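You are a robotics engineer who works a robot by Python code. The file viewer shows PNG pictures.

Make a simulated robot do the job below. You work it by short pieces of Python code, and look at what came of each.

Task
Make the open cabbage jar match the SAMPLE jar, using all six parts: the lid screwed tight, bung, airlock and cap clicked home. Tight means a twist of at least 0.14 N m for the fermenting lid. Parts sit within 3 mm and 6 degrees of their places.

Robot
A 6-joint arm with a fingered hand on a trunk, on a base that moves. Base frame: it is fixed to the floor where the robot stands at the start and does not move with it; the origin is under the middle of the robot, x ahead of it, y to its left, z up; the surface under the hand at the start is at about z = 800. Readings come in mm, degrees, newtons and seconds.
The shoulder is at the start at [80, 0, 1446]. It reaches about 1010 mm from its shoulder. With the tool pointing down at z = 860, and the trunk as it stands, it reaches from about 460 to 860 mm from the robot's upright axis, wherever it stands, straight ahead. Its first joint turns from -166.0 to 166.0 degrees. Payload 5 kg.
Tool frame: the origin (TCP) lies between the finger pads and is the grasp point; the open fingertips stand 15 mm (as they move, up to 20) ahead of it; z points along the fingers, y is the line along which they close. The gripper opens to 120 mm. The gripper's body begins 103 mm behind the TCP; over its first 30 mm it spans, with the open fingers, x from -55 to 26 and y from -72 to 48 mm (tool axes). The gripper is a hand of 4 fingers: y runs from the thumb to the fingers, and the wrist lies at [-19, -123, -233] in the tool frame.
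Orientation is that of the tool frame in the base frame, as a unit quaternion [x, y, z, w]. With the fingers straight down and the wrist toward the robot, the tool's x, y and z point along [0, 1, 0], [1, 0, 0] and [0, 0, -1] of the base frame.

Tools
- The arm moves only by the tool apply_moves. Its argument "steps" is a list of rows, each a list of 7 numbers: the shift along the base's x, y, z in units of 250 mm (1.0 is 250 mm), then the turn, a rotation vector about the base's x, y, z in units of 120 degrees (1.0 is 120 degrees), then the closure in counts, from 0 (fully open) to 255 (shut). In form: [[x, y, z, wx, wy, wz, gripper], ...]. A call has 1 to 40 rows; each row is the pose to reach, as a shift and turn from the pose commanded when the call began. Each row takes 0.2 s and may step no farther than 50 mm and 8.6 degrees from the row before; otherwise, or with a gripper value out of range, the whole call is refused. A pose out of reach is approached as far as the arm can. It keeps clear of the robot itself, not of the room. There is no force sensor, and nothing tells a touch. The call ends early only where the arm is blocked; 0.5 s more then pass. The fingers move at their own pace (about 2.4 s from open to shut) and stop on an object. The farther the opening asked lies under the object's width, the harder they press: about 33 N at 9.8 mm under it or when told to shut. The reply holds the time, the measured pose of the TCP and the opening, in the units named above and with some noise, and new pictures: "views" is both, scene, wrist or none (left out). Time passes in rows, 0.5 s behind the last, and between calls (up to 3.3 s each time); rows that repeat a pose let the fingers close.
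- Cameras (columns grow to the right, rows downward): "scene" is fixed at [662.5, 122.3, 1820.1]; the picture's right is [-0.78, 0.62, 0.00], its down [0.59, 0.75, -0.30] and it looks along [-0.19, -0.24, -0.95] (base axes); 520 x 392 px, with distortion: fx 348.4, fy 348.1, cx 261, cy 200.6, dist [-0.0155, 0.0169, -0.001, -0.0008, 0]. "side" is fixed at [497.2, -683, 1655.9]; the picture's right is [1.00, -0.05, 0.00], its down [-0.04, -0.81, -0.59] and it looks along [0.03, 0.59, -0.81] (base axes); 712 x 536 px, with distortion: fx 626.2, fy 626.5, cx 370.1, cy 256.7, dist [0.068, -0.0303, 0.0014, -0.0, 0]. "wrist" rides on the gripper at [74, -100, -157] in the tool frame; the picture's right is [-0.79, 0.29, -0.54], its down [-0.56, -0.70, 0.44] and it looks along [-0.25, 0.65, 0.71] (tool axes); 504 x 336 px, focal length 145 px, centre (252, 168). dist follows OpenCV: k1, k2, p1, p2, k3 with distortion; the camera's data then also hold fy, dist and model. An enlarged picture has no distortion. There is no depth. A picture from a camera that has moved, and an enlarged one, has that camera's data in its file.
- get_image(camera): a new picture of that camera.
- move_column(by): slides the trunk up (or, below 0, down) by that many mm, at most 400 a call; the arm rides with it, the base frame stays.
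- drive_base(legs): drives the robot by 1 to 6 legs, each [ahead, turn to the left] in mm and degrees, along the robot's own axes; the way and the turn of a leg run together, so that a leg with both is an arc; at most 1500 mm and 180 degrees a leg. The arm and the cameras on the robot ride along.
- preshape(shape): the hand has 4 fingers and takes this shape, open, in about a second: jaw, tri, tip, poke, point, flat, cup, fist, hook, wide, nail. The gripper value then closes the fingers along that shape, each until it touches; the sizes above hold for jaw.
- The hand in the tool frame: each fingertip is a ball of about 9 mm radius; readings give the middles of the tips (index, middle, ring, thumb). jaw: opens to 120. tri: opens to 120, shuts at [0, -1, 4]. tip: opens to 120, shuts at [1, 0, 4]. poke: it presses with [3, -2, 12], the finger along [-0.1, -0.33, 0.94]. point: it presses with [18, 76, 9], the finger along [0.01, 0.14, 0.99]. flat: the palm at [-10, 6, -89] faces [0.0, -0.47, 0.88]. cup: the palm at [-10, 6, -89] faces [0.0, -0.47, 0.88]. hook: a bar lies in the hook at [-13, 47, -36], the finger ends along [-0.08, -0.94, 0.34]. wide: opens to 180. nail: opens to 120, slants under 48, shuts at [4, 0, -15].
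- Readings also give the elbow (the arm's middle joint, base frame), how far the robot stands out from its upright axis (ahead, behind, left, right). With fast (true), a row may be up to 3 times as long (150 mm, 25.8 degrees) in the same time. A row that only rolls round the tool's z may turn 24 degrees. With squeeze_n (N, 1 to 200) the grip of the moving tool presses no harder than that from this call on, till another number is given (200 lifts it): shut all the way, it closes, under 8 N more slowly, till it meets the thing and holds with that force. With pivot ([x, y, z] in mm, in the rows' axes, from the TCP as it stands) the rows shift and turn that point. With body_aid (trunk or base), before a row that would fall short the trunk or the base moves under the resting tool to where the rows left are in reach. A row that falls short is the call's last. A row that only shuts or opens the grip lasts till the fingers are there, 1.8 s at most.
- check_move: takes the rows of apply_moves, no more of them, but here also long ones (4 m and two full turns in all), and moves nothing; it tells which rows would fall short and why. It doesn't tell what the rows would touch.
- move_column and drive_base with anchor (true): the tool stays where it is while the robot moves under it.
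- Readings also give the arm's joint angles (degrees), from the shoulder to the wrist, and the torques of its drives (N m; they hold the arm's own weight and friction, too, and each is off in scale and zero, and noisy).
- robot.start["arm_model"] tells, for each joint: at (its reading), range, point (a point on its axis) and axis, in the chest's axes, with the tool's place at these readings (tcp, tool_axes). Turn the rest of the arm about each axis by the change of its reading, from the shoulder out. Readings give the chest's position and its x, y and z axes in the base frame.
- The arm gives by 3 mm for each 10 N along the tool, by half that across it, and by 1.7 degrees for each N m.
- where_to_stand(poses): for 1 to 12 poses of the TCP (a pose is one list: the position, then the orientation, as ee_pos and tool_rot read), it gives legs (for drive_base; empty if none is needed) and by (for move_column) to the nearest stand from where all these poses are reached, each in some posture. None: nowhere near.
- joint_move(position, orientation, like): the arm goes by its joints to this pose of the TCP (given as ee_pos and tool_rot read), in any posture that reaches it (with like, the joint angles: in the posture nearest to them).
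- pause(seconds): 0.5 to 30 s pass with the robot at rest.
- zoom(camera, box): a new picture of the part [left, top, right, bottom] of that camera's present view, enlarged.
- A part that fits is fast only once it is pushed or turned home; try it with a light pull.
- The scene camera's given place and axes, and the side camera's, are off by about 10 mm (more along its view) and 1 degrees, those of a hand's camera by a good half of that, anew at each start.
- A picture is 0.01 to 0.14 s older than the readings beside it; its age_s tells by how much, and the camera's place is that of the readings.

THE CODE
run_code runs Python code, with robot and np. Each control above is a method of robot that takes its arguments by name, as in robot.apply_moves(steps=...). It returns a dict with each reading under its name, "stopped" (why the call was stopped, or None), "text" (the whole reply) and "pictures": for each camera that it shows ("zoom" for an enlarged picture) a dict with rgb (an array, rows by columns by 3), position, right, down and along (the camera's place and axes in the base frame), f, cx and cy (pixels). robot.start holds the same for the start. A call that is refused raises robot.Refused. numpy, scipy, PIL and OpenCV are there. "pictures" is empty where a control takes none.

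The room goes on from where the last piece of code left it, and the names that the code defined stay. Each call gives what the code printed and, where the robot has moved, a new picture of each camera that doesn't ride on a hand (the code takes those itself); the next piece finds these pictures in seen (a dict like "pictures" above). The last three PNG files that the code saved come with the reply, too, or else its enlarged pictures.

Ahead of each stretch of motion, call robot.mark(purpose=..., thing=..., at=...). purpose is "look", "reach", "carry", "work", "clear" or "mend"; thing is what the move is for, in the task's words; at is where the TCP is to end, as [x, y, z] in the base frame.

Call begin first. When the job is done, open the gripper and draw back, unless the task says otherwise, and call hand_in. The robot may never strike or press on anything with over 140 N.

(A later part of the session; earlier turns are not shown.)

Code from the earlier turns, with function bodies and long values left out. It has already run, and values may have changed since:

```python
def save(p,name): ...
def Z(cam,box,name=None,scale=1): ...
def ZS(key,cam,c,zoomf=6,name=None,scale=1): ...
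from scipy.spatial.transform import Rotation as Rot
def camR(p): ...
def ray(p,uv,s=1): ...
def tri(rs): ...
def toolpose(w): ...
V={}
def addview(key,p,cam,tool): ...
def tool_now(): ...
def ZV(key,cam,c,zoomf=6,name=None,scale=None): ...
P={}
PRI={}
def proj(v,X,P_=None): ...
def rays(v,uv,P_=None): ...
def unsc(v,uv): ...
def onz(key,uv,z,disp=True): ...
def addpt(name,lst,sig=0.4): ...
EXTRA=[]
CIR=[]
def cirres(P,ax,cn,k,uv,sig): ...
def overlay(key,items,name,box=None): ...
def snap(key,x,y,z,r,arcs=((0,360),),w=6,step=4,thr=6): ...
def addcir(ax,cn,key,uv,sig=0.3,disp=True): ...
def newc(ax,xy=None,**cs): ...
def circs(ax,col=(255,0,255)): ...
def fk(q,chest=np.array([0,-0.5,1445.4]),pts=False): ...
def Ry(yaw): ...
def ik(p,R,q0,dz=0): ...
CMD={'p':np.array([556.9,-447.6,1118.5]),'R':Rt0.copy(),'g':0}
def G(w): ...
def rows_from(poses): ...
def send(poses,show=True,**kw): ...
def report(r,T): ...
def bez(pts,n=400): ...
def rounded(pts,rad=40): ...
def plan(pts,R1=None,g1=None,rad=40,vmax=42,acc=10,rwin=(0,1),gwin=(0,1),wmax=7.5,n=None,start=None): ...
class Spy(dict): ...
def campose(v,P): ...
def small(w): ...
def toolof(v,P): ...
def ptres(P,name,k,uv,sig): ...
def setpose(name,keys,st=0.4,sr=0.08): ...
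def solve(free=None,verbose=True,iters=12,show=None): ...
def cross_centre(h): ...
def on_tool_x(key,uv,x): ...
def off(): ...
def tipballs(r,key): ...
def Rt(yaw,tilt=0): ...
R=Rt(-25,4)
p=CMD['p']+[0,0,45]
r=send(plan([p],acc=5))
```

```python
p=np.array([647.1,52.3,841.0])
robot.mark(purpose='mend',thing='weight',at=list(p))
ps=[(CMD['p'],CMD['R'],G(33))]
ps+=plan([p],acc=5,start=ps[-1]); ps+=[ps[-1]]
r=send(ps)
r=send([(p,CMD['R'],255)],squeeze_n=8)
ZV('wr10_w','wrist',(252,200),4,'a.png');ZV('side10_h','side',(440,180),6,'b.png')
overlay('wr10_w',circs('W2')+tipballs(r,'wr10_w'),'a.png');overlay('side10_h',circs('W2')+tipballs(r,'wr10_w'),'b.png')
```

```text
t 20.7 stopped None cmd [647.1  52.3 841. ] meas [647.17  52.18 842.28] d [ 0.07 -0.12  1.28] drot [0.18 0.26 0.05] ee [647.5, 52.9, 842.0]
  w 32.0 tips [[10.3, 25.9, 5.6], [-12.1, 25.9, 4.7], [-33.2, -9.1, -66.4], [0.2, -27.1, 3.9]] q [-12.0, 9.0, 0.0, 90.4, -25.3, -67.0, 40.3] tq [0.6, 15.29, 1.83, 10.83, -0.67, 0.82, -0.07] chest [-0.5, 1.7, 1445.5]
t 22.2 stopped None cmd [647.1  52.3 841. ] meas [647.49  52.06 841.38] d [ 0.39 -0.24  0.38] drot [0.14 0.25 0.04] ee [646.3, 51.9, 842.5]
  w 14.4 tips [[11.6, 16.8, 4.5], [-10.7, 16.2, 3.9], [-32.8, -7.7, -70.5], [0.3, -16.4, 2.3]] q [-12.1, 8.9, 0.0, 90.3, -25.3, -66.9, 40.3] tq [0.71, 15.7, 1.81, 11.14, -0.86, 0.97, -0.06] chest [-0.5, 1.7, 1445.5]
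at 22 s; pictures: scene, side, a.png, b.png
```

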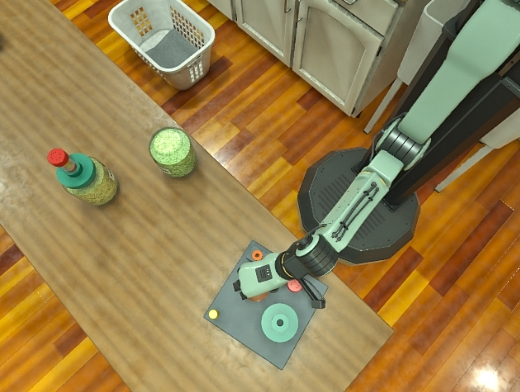

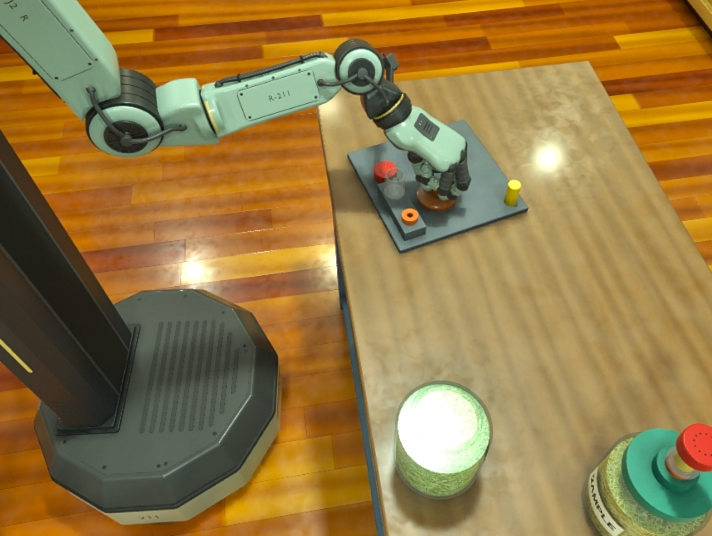

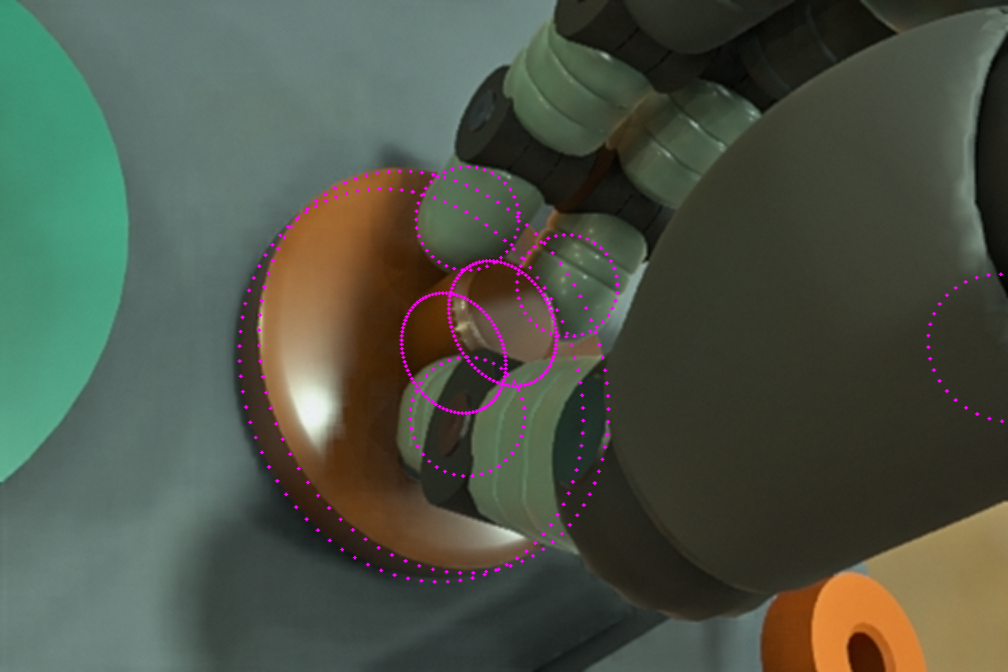

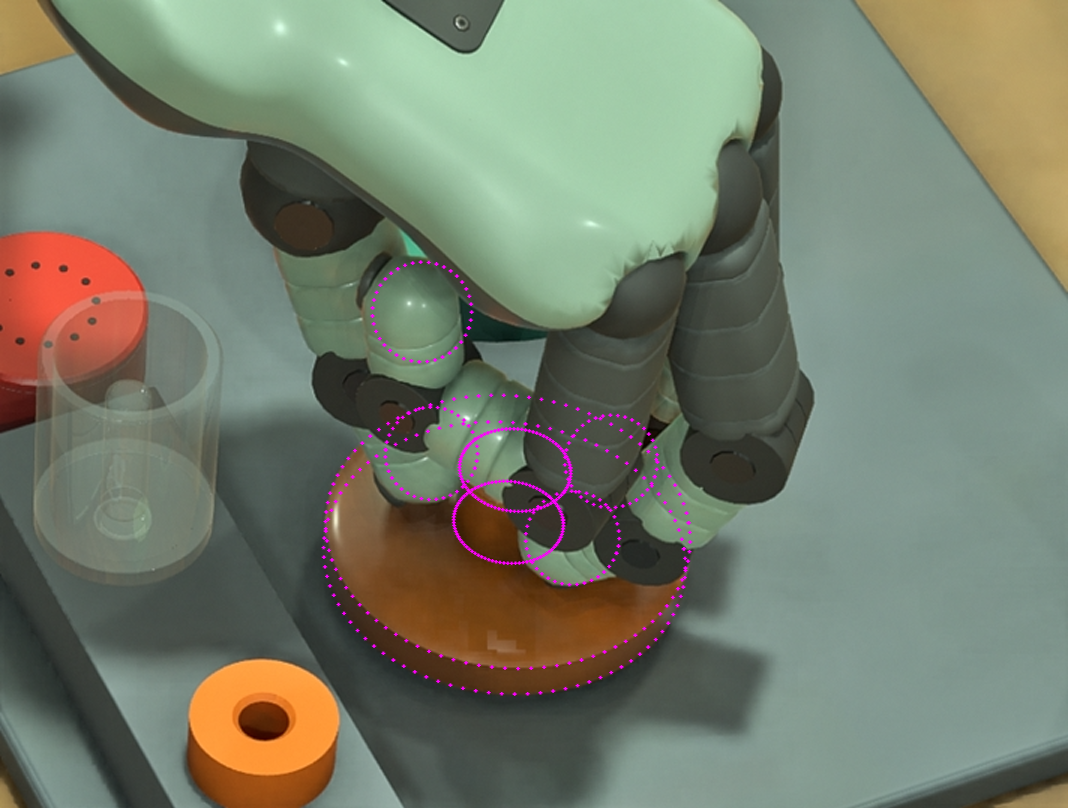

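```python
robot.mark(purpose='carry',thing='weight',at=[598,-403,990])
p=CMD['p']+[0,0,40]
r=send(plan([p],acc=4))
ZV('wr11_w','wrist',(245,200),4,'a.png');ZV('side11_h','side',(440,165),6,'b.png');
```

```text
t 23.9 stopped None cmd [647.1  52.3 881. ] meas [646.49  53.22 880.56] d [-0.61  0.92 -0.44] drot [0.12 0.22 0.05] ee [646.2, 52.9, 881.3]
  w 14.7 tips [[11.6, 16.8, 4.5], [-10.7, 16.2, 3.9], [-33.8, -4.5, -78.0], [0.3, -16.4, 2.3]] q [-12.2, 9.5, 0.0, 96.2, -24.4, -72.7, 37.6] tq [0.14, 17.77, 1.49, 12.23, -1.05, 1.15, 0.02] chest [-0.0, 1.7, 1445.5]
at 24 s; pictures: scene, side, a.png, b.png
```

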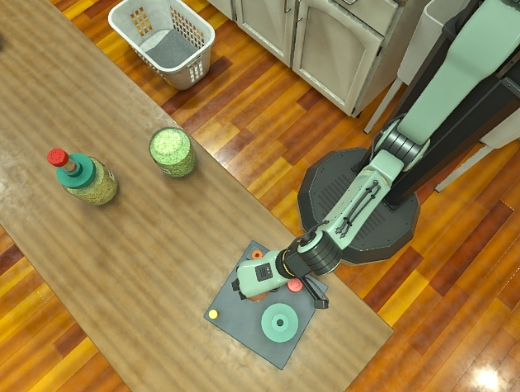

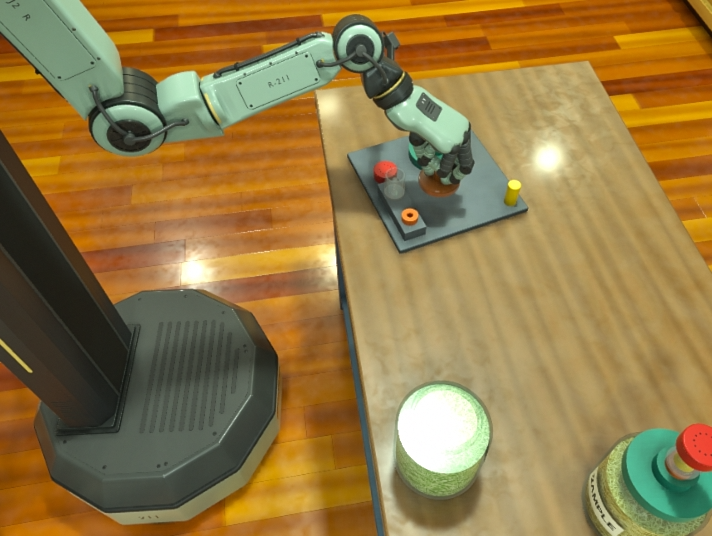

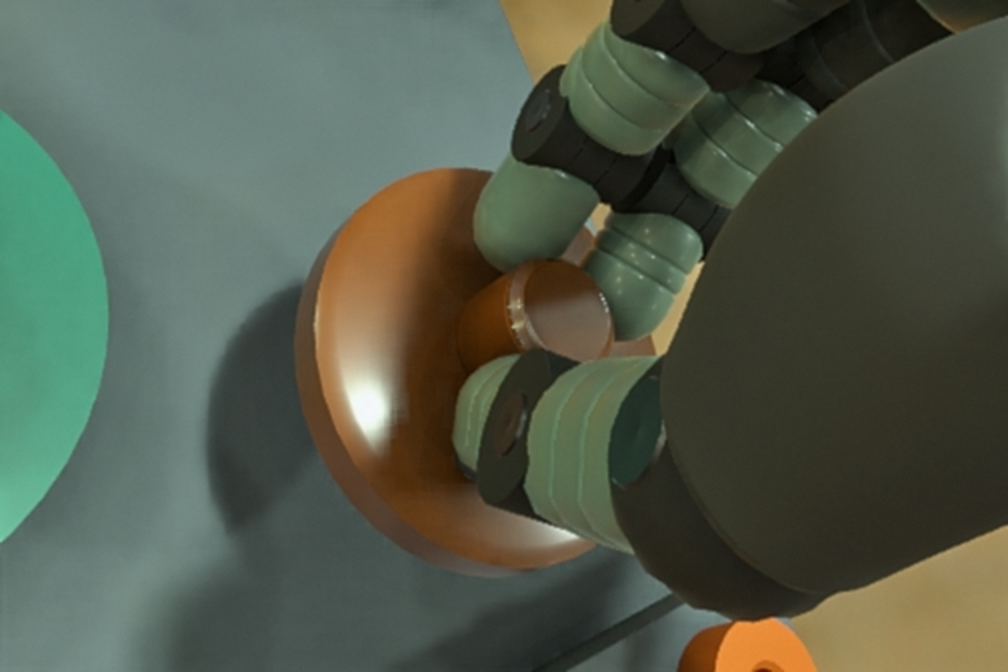

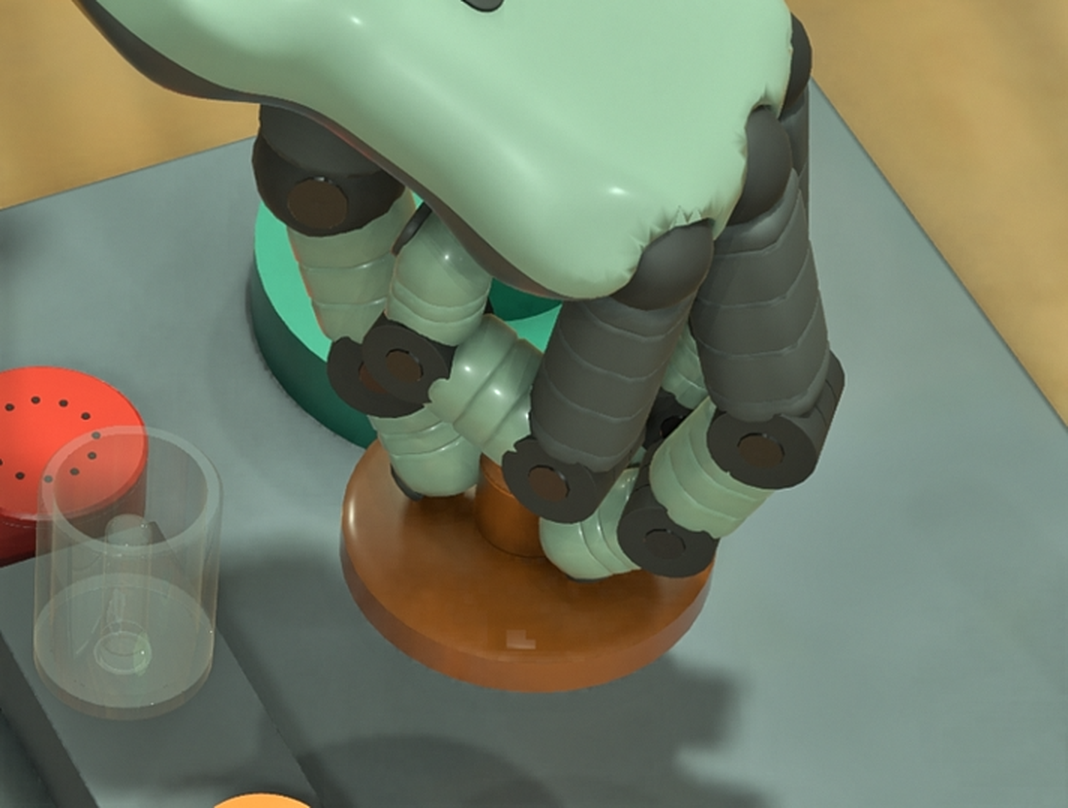

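```python
hov=np.array([598.3,-403.2,984])
robot.mark(purpose='carry',thing='weight',at=list(hov))
ps=plan([[640,0,1020],[598.3,-403.2,1020],hov],rad=[150,60],acc=8,vmax=40); ps+=[ps[-1]]
print(len(ps),robot.check_move(steps=rows_from(ps))['text'])
r=send(ps)
ZV('wr12_w','wrist',(235,205),2.8,'a.png');ZV('side12_h','side',(443,420),4,'b.png');ZV('sc12_h','scene',(165,138),6,'c.png');
```

```text
20 every row is in reach
fingertips at the last pose, as now bent (base frame): [[619.0, -401.0, 981.0], [608.0, -420.0, 981.0], [575.0, -430.0, 1062.0], [584.0, -397.0, 980.0]]
t 28.2 stopped None cmd [ 598.3 -403.2  984. ] meas [ 598.18 -402.48  983.28] d [-0.12  0.72 -0.72] drot [-0.12 -0.07  0.07] ee [597.8, -402.7, 983.2]
  w 14.7 tips [[11.6, 16.8, 4.5], [-10.7, 16.2, 3.9], [-33.8, -4.5, -78.0], [0.3, -16.4, 2.3]] q [43.3, 24.6, 0.0, 91.7, 12.2, -76.9, -16.8] tq [0.41, 23.27, 1.5, 12.58, 0.61, 1.57, 0.07] chest [-0.0, 1.3, 1445.5]
at 28 s; pictures: scene, side, a.png, b.png, c.png
```

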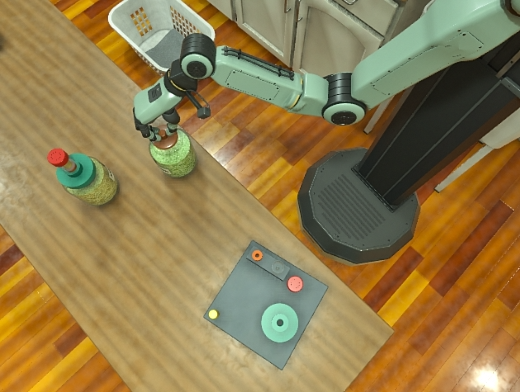

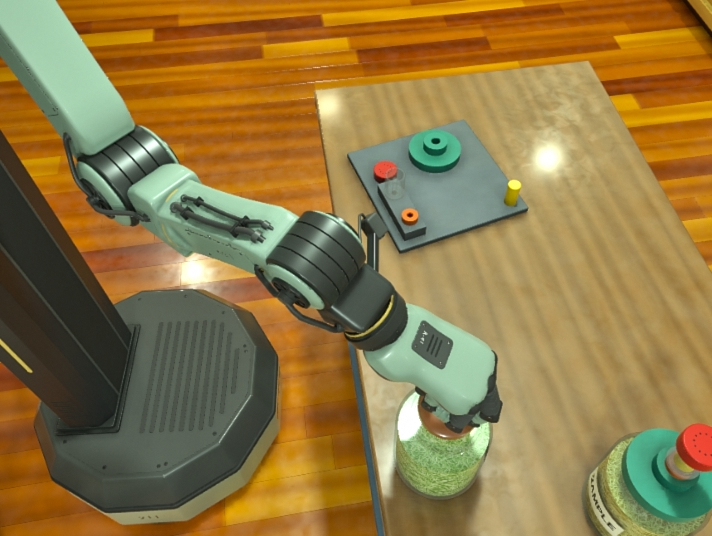

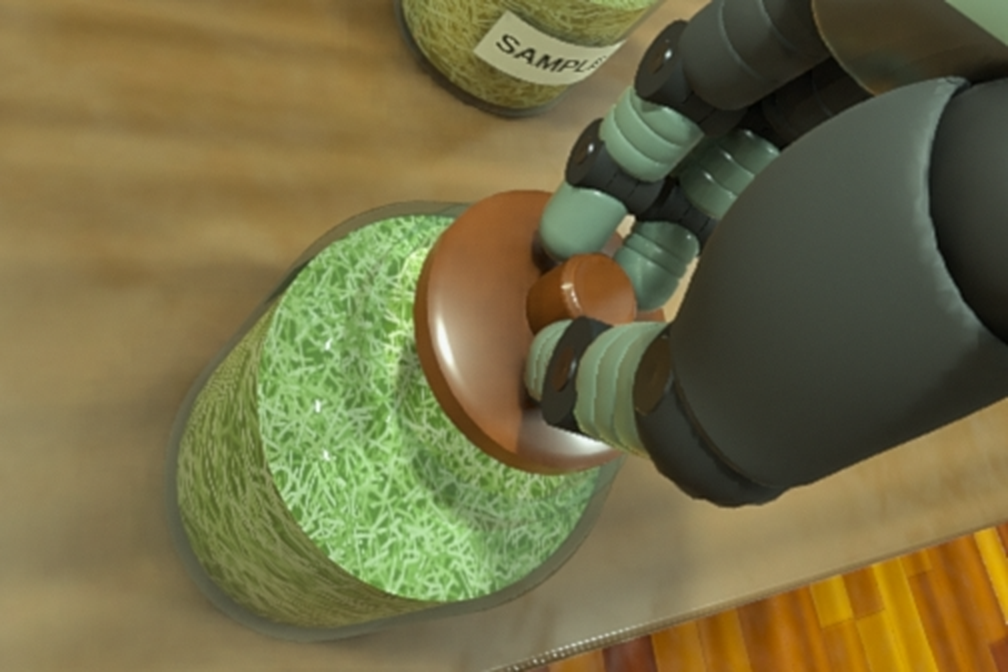

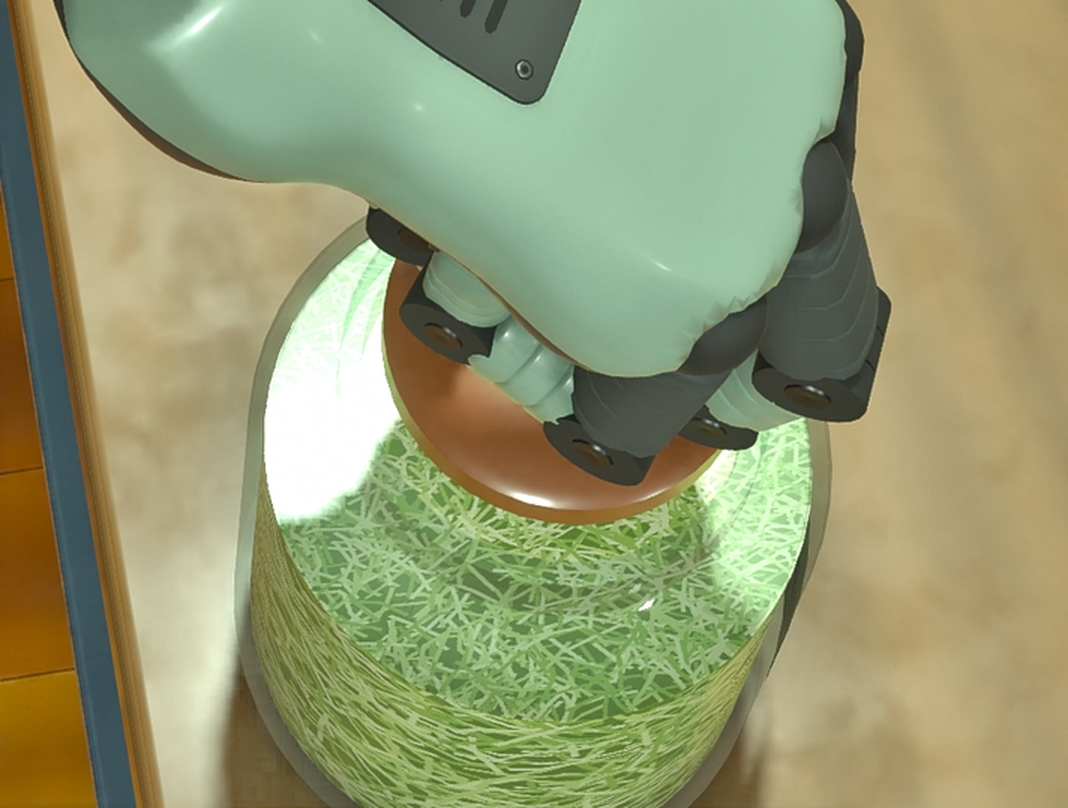

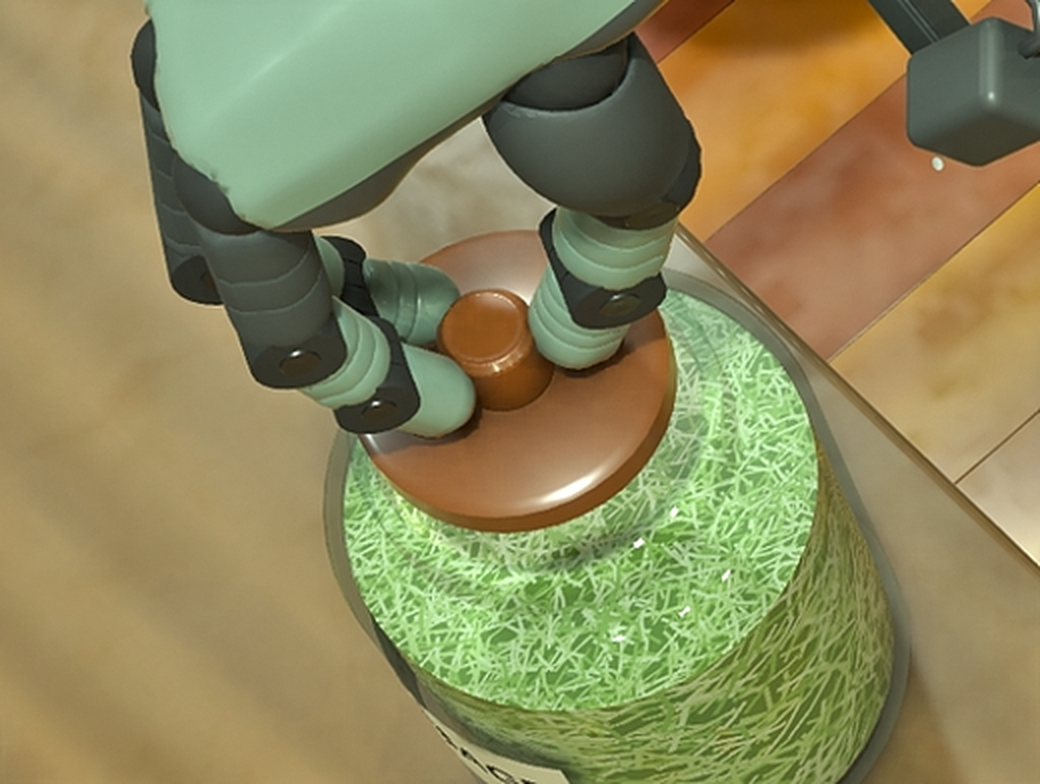

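```python
setpose('pose12',['wr12_w','side12_h','sc12_h'],st=0.7,sr=0.1)
for n in ('pose0','pose2'): PRI[n]=(np.zeros(6),np.array([.7,.7,.7,.1,.1,.1]))
def resnap(ax,cn,key,arcs=((0,360),),w=4,sig=0.25,thr=6,step=4,rej=1.0):
    CIR[:]=[c for c in CIR if not(c[1]==cn and c[2]==key)]
    uv=snap(key,*P[ax],*P[cn],arcs=arcs,w=w,thr=thr,step=step)
    if len(uv)<4: print('none',cn,key); return
    e=cirres(P,ax,cn,key,uv,1)*np.sqrt(max(len(uv)/6,1))
    uv=uv[np.abs(e-np.median(e))<rej*1.5]
    CIR.append((ax,cn,key,uv,sig)); return uv
newc('W3',[599.4,-403.4],edge=[966,35.9],bot=[958,35.9],k=[984,10.9])
addcir('W3','W3.bot','side12_h',[(575,525),(470,495),(410,430),(670,500)],0.4)
addcir('W3','W3.bot','sc12_h',[(505,532),(600,505),(660,440),(420,508)],0.4)
addcir('W3','W3.edge','sc12_h',[(500,518),(590,492),(650,430),(510,230),(440,252),(365,445)],0.4)
addcir('W3','W3.edge','side12_h',[(570,511),(475,483),(385,320)],0.4)
addcir('W3','W3.edge','wr12_w',[(428,305),(530,190),(470,420),(560,466),(470,208)],0.4)
addcir('W3','W3.bot','wr12_w',[(414,310),(440,402),(550,475)],0.4)
addcir('W3','W3.k','sc12_h',[(438,335),(487,289)],0.4)
addcir('W3','W3.k','wr12_w',[(595,252),(636,297)],0.4)
EXTRA.append(lambda Q: np.array([Q['W3.'+n][1]-Q['W.'+n][1] for n in('edge','bot','k')])/0.1)
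addcir('J','J.cab','wr12_w',[(258,380),(280,300),(410,215),(300,530),(440,601),(540,562)],0.4)
addpt('T_sC',[('side12_h',(524,69.5))],0.3)
solve(verbose=False)
it=[]
for key,arcs in (('sc_jar',((0,360),)),('side2_jar',((0,360),)),('wr_jar',((0,360),)),('wr12_w',((30,230),))):
    uv=resnap('J','J.cab',key,arcs,w=4); print(key,len(uv))
solve(show=['W3','J','cam','pose'])
g=lambda cn,key:[('uv',c[3],(0,0,255)) for c in CIR if c[1]==cn and c[2]==key]
overlay('wr12_w',circs('W3')+circs('J')+g('J.cab','wr12_w'),'a.png');overlay('side12_h',circs('W3')+circs('J'),'b.png');overlay('sc12_h',circs('W3')+circs('J'),'c.png')
```

```text
cost 149.3 its 4 worst [(5.3, ('cir', 'J.cab', 'side2_jar')), (4.2, ('cir', 'J.cbot', 'sc_jar')), (3.9, ('pt', 'r2', 'wr4')), (3.9, ('cir', 'L.top', 'side_lid')), (3.9, ('cir', 'S.top', 'side_samp')), (3.5, ('pt', 'r2', 'sc_rack'))]
sc_jar 88
side2_jar 89
wr_jar 84
wr12_w 48
cost 141.1 its 3 worst [(4.3, ('cir', 'J.cbot', 'sc_jar')), (3.9, ('cir', 'L.top', 'side_lid')), (3.9, ('pt', 'r2', 'wr4')), (3.9, ('cir', 'J.cab', 'side_jar')), (3.8, ('cir', 'S.top', 'side_samp')), (3.5, ('cir', 'J.cab', 'sc_jar'))]
cam_scene [-6.05  2.83 23.   -0.11 -0.82  0.17] +- [1.69 1.7  1.74 0.09 0.09 0.09]
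cam_side [-0.61 -0.04 -6.81 -0.14 -0.29 -0.24] +- [1.29 1.34 1.56 0.06 0.08 0.1 ]
cam_wrist [ 0.54 -0.48  5.09 -0.34  0.37 -0.17] +- [0.76 0.84 1.12 0.13 0.11 0.11]
J [ 599.58 -403.25] +- [0.82 0.84]
J.cab [903.68  56.37] +- [1.16 0.11]
J.cbot [807.14  56.11] +- [1.52 0.23]
J.bot [800.13  58.8 ] +- [2.04 0.48]
J.rimi [942.23  37.79] +- [1.73 0.37]
J.rimo [942.31  44.23] +- [1.87 0.85]
pose0 [ 0.36  0.22  0.29  0.01 -0.03  0.04] +- [0.54 0.54 0.51 0.07 0.07 0.08]
pose2 [-0.2  -0.13 -0.11  0.01  0.06 -0.06] +- [0.66 0.65 0.56 0.08 0.07 0.08]
J.neck [927.81  37.79] +- [1.76 0.41]
pose3 [ 1.18 -0.56  2.15  0.13 -0.16  0.04] +- [0.69 0.69 0.65 0.12 0.12 0.14]
pose5 [0. 0. 0. 0. 0. 0.] +- [0.4  0.4  0.4  0.08 0.08 0.08]
pose6 [0. 0. 0. 0. 0. 0.] +- [0.4  0.4  0.4  0.08 0.08 0.08]
pose12 [-0.25 -0.04 -0.27 -0.05 -0.01 -0.  ] +- [0.51 0.5  0.5  0.08 0.08 0.1 ]
W3 [ 600.08 -403.1 ] +- [0.81 0.84]
W3.edge [963.66  35.84] +- [1.16 0.11]
W3.bot [956.49  35.76] +- [1.28 0.22]
W3.k [982.09  10.8 ] +- [1.22 0.17]
at 28 s; pictures: a.png, b.png, c.png
```

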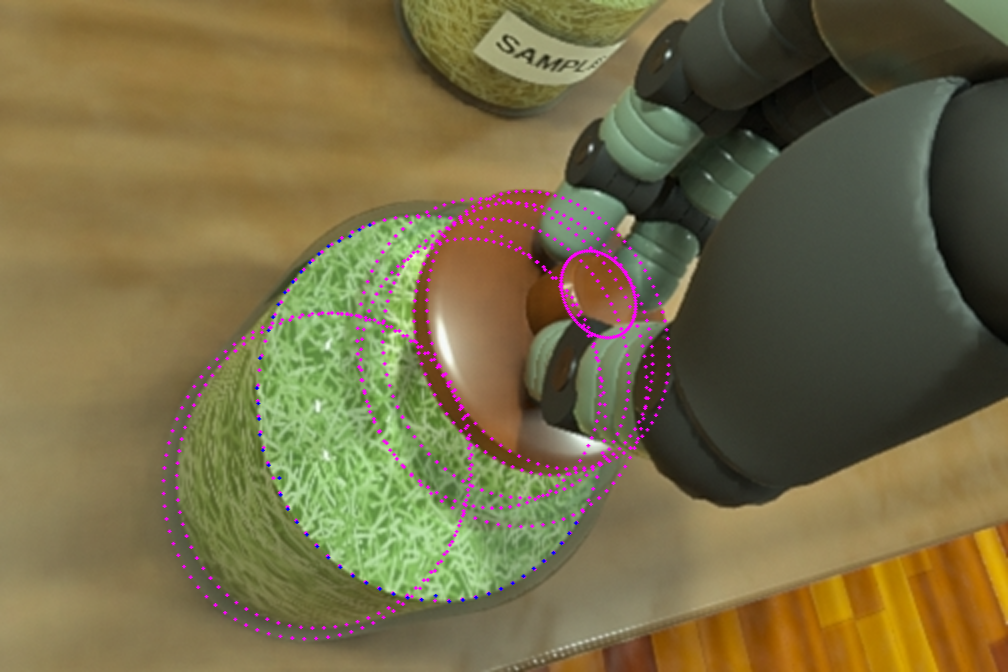

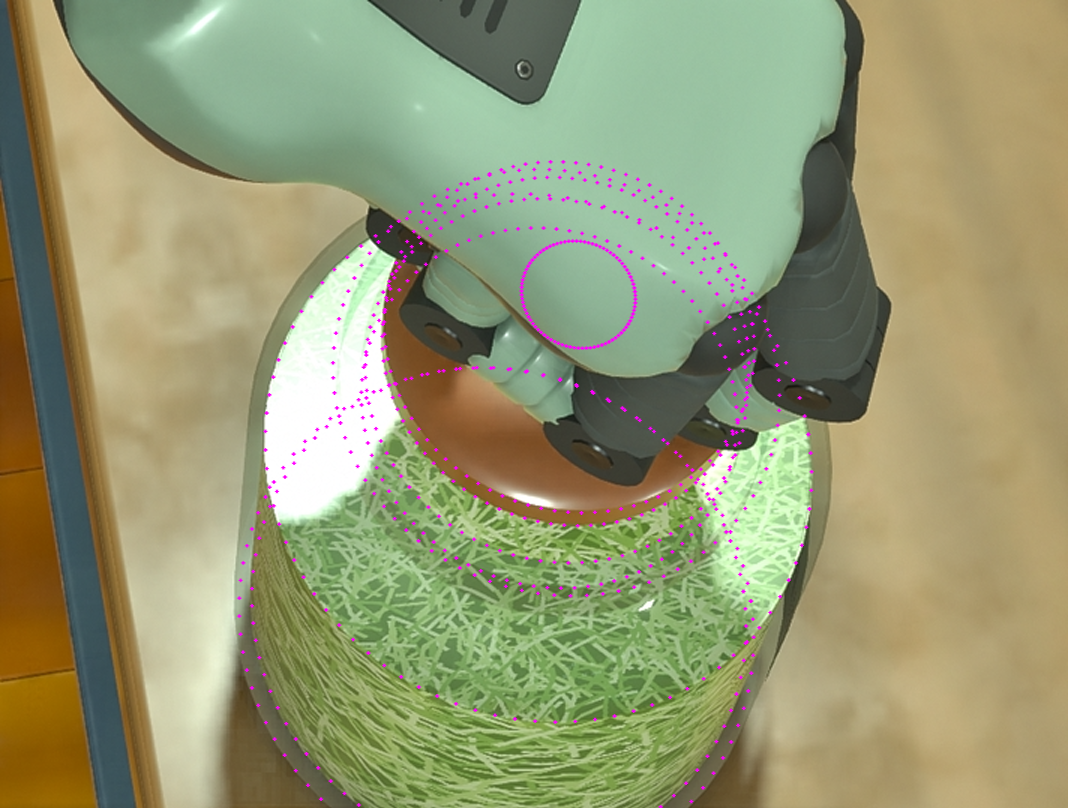

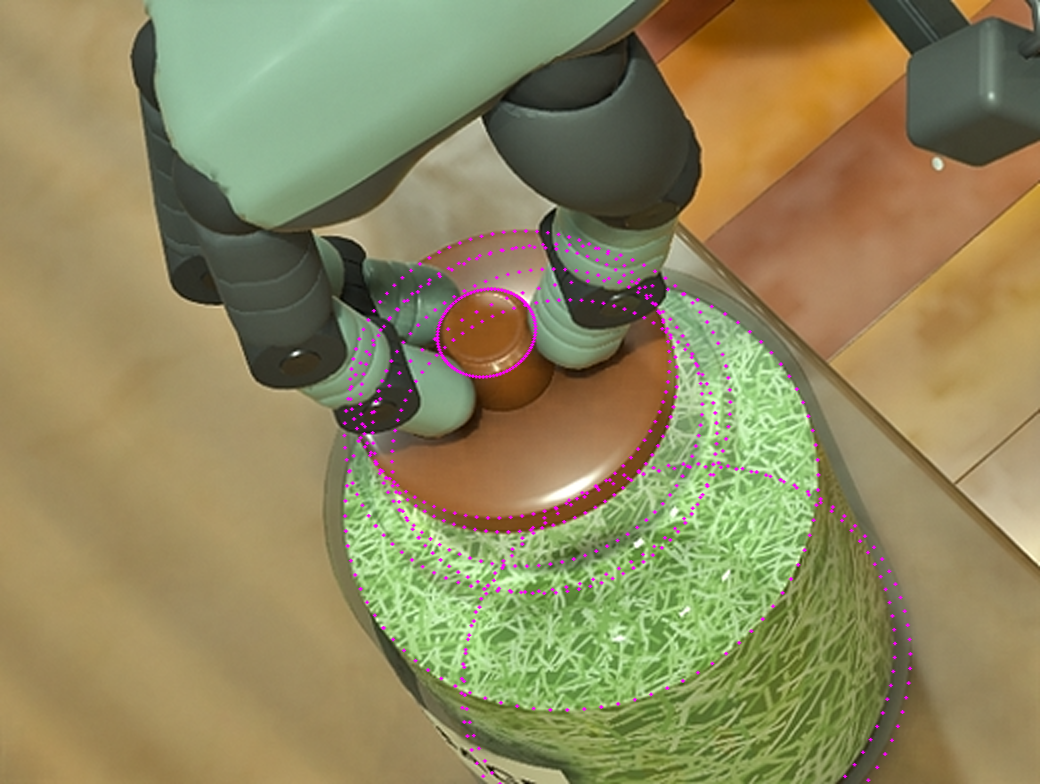

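```python
R,t=toolof(V['sc12_h'],P)
def pin(views):
    rs=[]
    for k,uv in views:
        o,d=rays(V[k],unsc(V[k],uv)); rs.append((o,d[0]))
    X,e=tri(rs); return R.T@(X-t),e
print('idx DIP',pin([('sc12_h',(378,408)),('wr12_w',(587,157))]),'PIP',pin([('sc12_h',(298,361)),('wr12_w',(662,58))]))
print('thumb IP',pin([('sc12_h',(620,302)),('wr12_w',(562,372))]))
md=on_tool_x('side12_h',(707,430),-21);mp=on_tool_x('side12_h',(808,397),-21);print(md,mp,on_tool_x('side12_h',(594,455),-43))
W=lambda x:R@np.array(x)+t
tipm=W([-10.7,16.2,3.9]);dm=W([-11.5,md[1],md[2]]);pm=W([-11.5,mp[1],mp[2]])
th=np.linspace(0,2*np.pi,720)
def clear(dz,shift=0):
    best=1e9
    for rr in (37.8,40,42,44.3):
        ring=np.stack([P['J'][0]+rr*np.cos(th),P['J'][1]+rr*np.sin(th),0*th+P['J.rimo'][0]+1],1)
        for a,b in ((tipm,dm),(dm,pm)):
            for u in np.linspace(0,1,15):
                c=a+(b-a)*u+[0,0,-dz]+R[:,1]*shift
                best=min(best,np.linalg.norm(ring-c,axis=1).min()-9)
    return best
for dz in (30,32,34,36,38,40): print(dz,clear(dz).round(1),clear(dz,4).round(1))
```

```text
idx DIP (array([19.97, 26.06, -9.14]), [np.float64(0.08778916014162962), np.float64(0.08778916014175371)]) PIP (array([ 23.76,  35.81, -40.17]), [np.float64(0.1827041071662292), np.float64(0.1827041071661698)])
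thumb IP (array([ 10.87, -29.34, -18.14]), [np.float64(0.41546978373959137), np.float64(0.41546978373967713)])
[-21.    33.34  -8.19] [-21.    49.91 -36.73] [-43.    17.91 -33.36]
30 9.5 7.3
32 8.0 5.8
34 6.5 4.3
36 5.0 2.8
38 3.5 1.3
40 2.0 -0.2
at 28 s; pictures: none, as the robot has not moved
```

```python
p=CMD['p']+[-0.5,-0.15,-38.5]
robot.mark(purpose='carry',thing='weight',at=list(p))
ps=plan([CMD['p']+[-0.5,-0.15,-6],p],rad=4,acc=3,vmax=8); ps+=[ps[-1]]
r=send(ps)
ZV('wr13_w','wrist',(235,205),2.8,'a.png');ZV('sc13_h','scene',(165,140),6,'c.png');
d=np.array([0,0,-38.5])
it=[('cir',[*P['J'],P[n][0]-38.5,P[n][1]]) for n in ('W3.edge','W3.k')]
overlay('wr13_w',it,'a.png');overlay('sc13_h',it,'c.png')
```

```text
t 30.2 stopped None cmd [ 597.8  -403.35  945.5 ] meas [ 597.9  -402.93  945.17] d [ 0.1   0.42 -0.33] drot [-0.1  -0.09  0.15] ee [597.0, -403.1, 945.0]
  w 13.5 tips [[10.2, 15.2, 3.4], [-10.7, 16.2, 3.9], [-33.8, -4.5, -78.0], [0.0, -16.5, 4.2]] q [43.5, 23.0, 0.0, 87.3, 12.7, -71.1, -18.3] tq [0.53, 23.32, 1.67, 11.61, 0.64, 1.55, 0.1] chest [-0.0, 1.5, 1445.5]
at 30 s; pictures: scene, side, a.png, c.png
```

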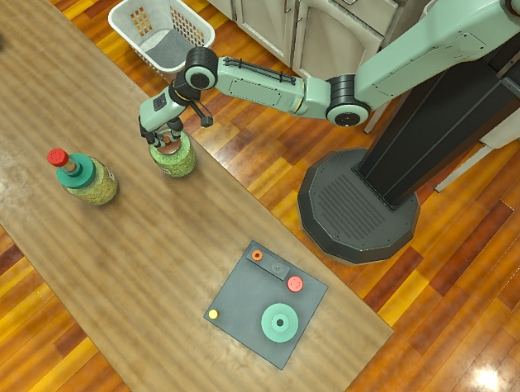

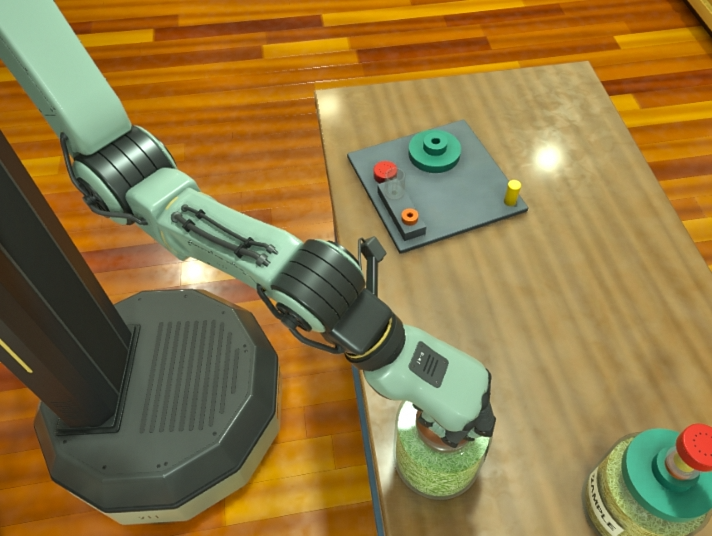

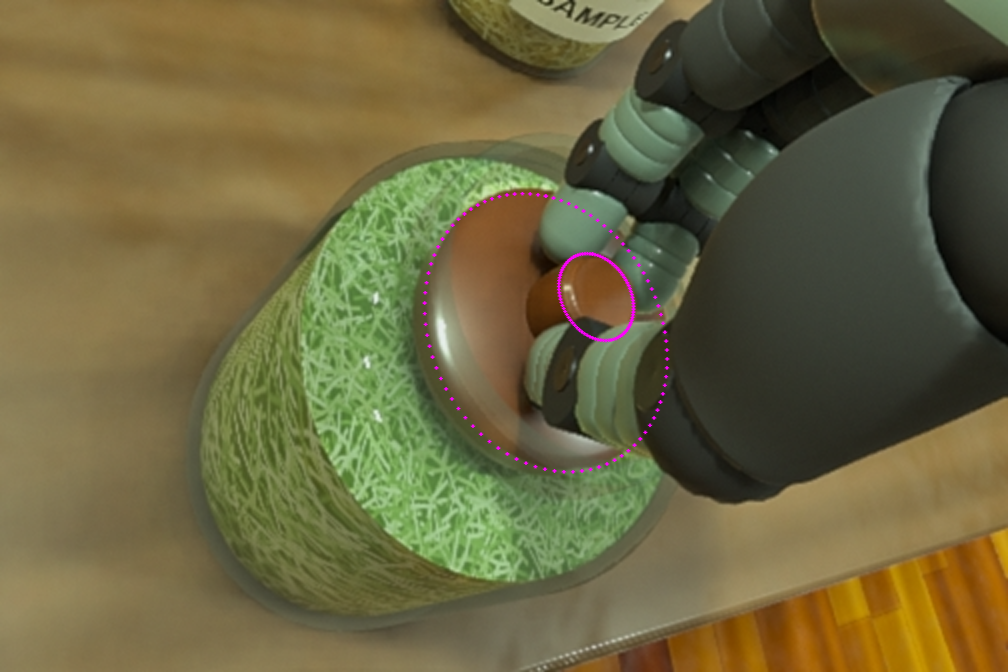

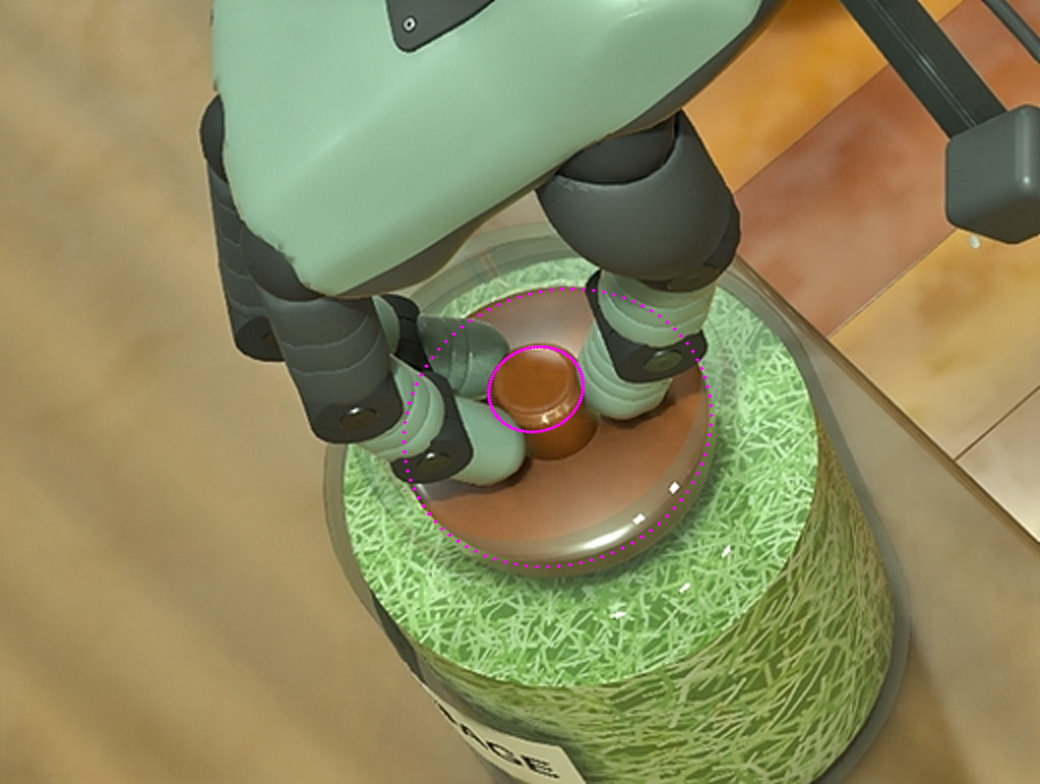

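```python
robot.mark(purpose='clear',thing='weight',at=list(CMD['p']+[0,0,40]))
p=CMD['p'].copy();R=CMD['R'].copy()
ps=[(p,R,G(22)),(p,R,G(22)),(p+[0,0,5],R,G(22)),(p+[0,0,18],R,G(22)),(p+[0,0,40],R,G(22))]
r=send(ps)
ZV('wr14_w','wrist',(225,210),3,'a.png');ZV('sc14_h','scene',(168,145),6,'c.png');
it=[('cir',[*P['J'],P[n][0]-(P['W3.edge'][0]-11-903.7),P[n][1]]) for n in ('W3.edge','W3.k')]
overlay('wr14_w',it,'a.png');overlay('sc14_h',it,'c.png')
```

```text
t 32.5 stopped None cmd [ 597.8  -403.35  985.5 ] meas [ 599.37 -403.13  985.15] d [ 1.57  0.22 -0.35] drot [-0.1  -0.16  0.15] ee [597.6, -404.8, 984.9]
  w 22.0 tips [[11.0, 20.9, 4.1], [-11.0, 20.7, 4.9], [-32.7, -7.8, -66.0], [0.7, -22.0, 3.9]] q [43.4, 24.8, 0.0, 91.7, 12.3, -77.0, -16.9] tq [0.37, 22.19, 1.68, 11.54, 0.48, 1.14, 0.05] chest [-0.1, 1.5, 1445.5]
at 33 s; pictures: scene, side, a.png, c.png
```

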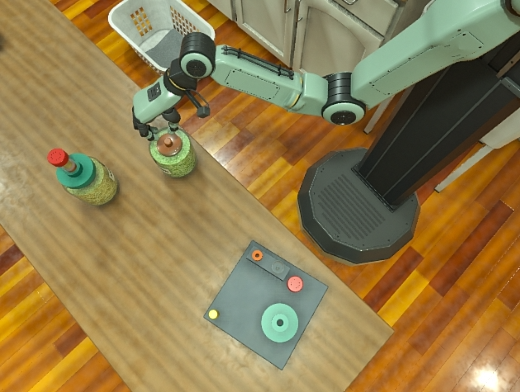

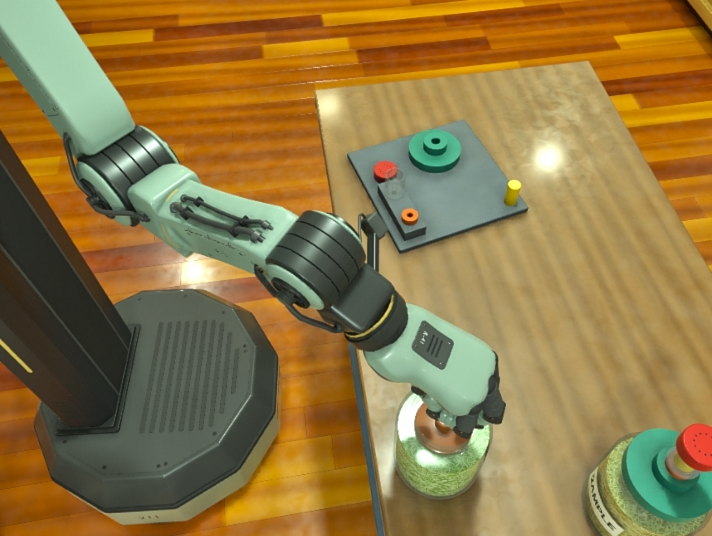

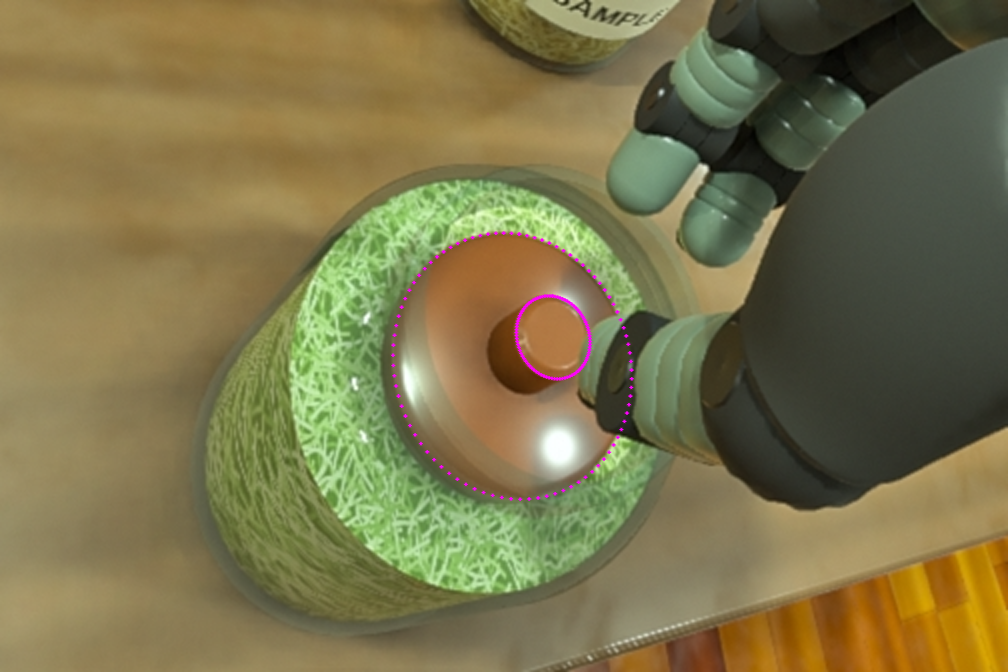

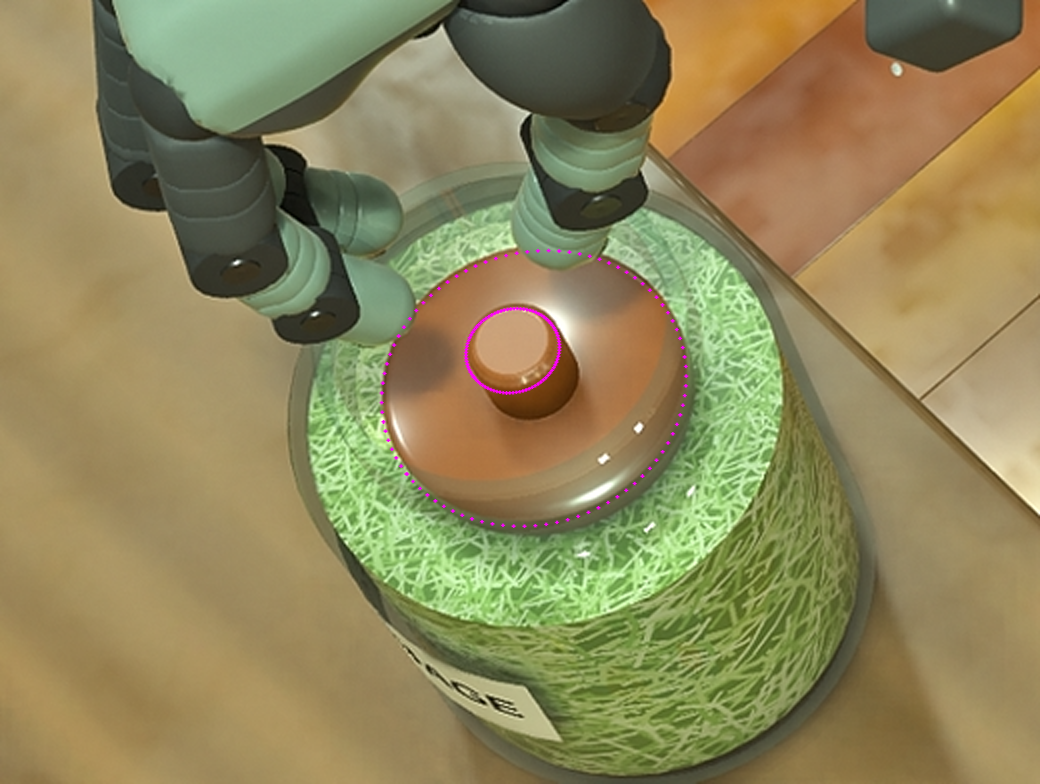

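```python
def gstep(ps,i,g): return [(p,R,(g if k>=i else ps[0][2])) for k,(p,R,_) in enumerate(ps)]
tgt=np.array([*P['L'],846.5]); print(tgt)
ps=plan([[tgt[0],tgt[1],1000],tgt],Ry(15),rad=110,acc=8,vmax=44,rwin=(0,0.8)); ps=gstep(ps,3,G(60)); ps+=[ps[-1]]
print(len(ps),robot.check_move(steps=rows_from(ps))['text'], np.array([p[0] for p in ps[-8:]]))
robot.mark(purpose='reach',thing='lid',at=list(tgt))
r=send(ps)
ZV('wr15','wrist',(245,200),3,'a.png');ZV('side15','side',(437,145),6,'b.png');ZV('side15_jar','side',(443,440),4.3,'c.png')
overlay('wr15',circs('L')+tipballs(r,'wr15'),'a.png');overlay('side15',circs('L')+tipballs(r,'wr15'),'b.png')
it=[('cir',[*P['J'],P[n][0]-(P['W3.edge'][0]-11-903.7),P[n][1]]) for n in ('W3.edge','W3.k')]
overlay('side15_jar',it,'c.png')
```

```text
[655.49 160.44 846.5 ]
22 every row is in reach
fingertips at the last pose, as now bent (base frame): [[672.0, 176.0, 843.0], [678.0, 155.0, 843.0], [656.0, 126.0, 913.0], [634.0, 155.0, 843.0]] [[651.95 125.82 978.05]
 [654.54 151.17 944.43]
 [655.39 159.43 909.88]
 [655.49 160.44 882.17]
 [655.49 160.44 862.35]
 [655.49 160.44 850.46]
 [655.49 160.44 846.5 ]
 [655.49 160.44 846.5 ]]
t 37.1 stopped None cmd [655.49 160.44 846.5 ] meas [656.39 160.6  845.24] d [ 0.89  0.16 -1.26] drot [ 0.12 -0.11  0.03] ee [655.2, 159.6, 846.4]
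  w 58.5 tips [[11.4, 38.7, 3.7], [-10.4, 38.6, 5.0], [-32.7, -7.8, -66.0], [0.6, -39.8, 3.3]] q [-13.3, 13.5, 0.0, 86.2, 1.2, -62.7, -1.9] tq [0.13, 18.25, 1.48, 12.08, 0.01, 1.24, 0.07] chest [-0.2, 1.7, 1445.5]
at 37 s; pictures: scene, side, a.png, b.png, c.png
```

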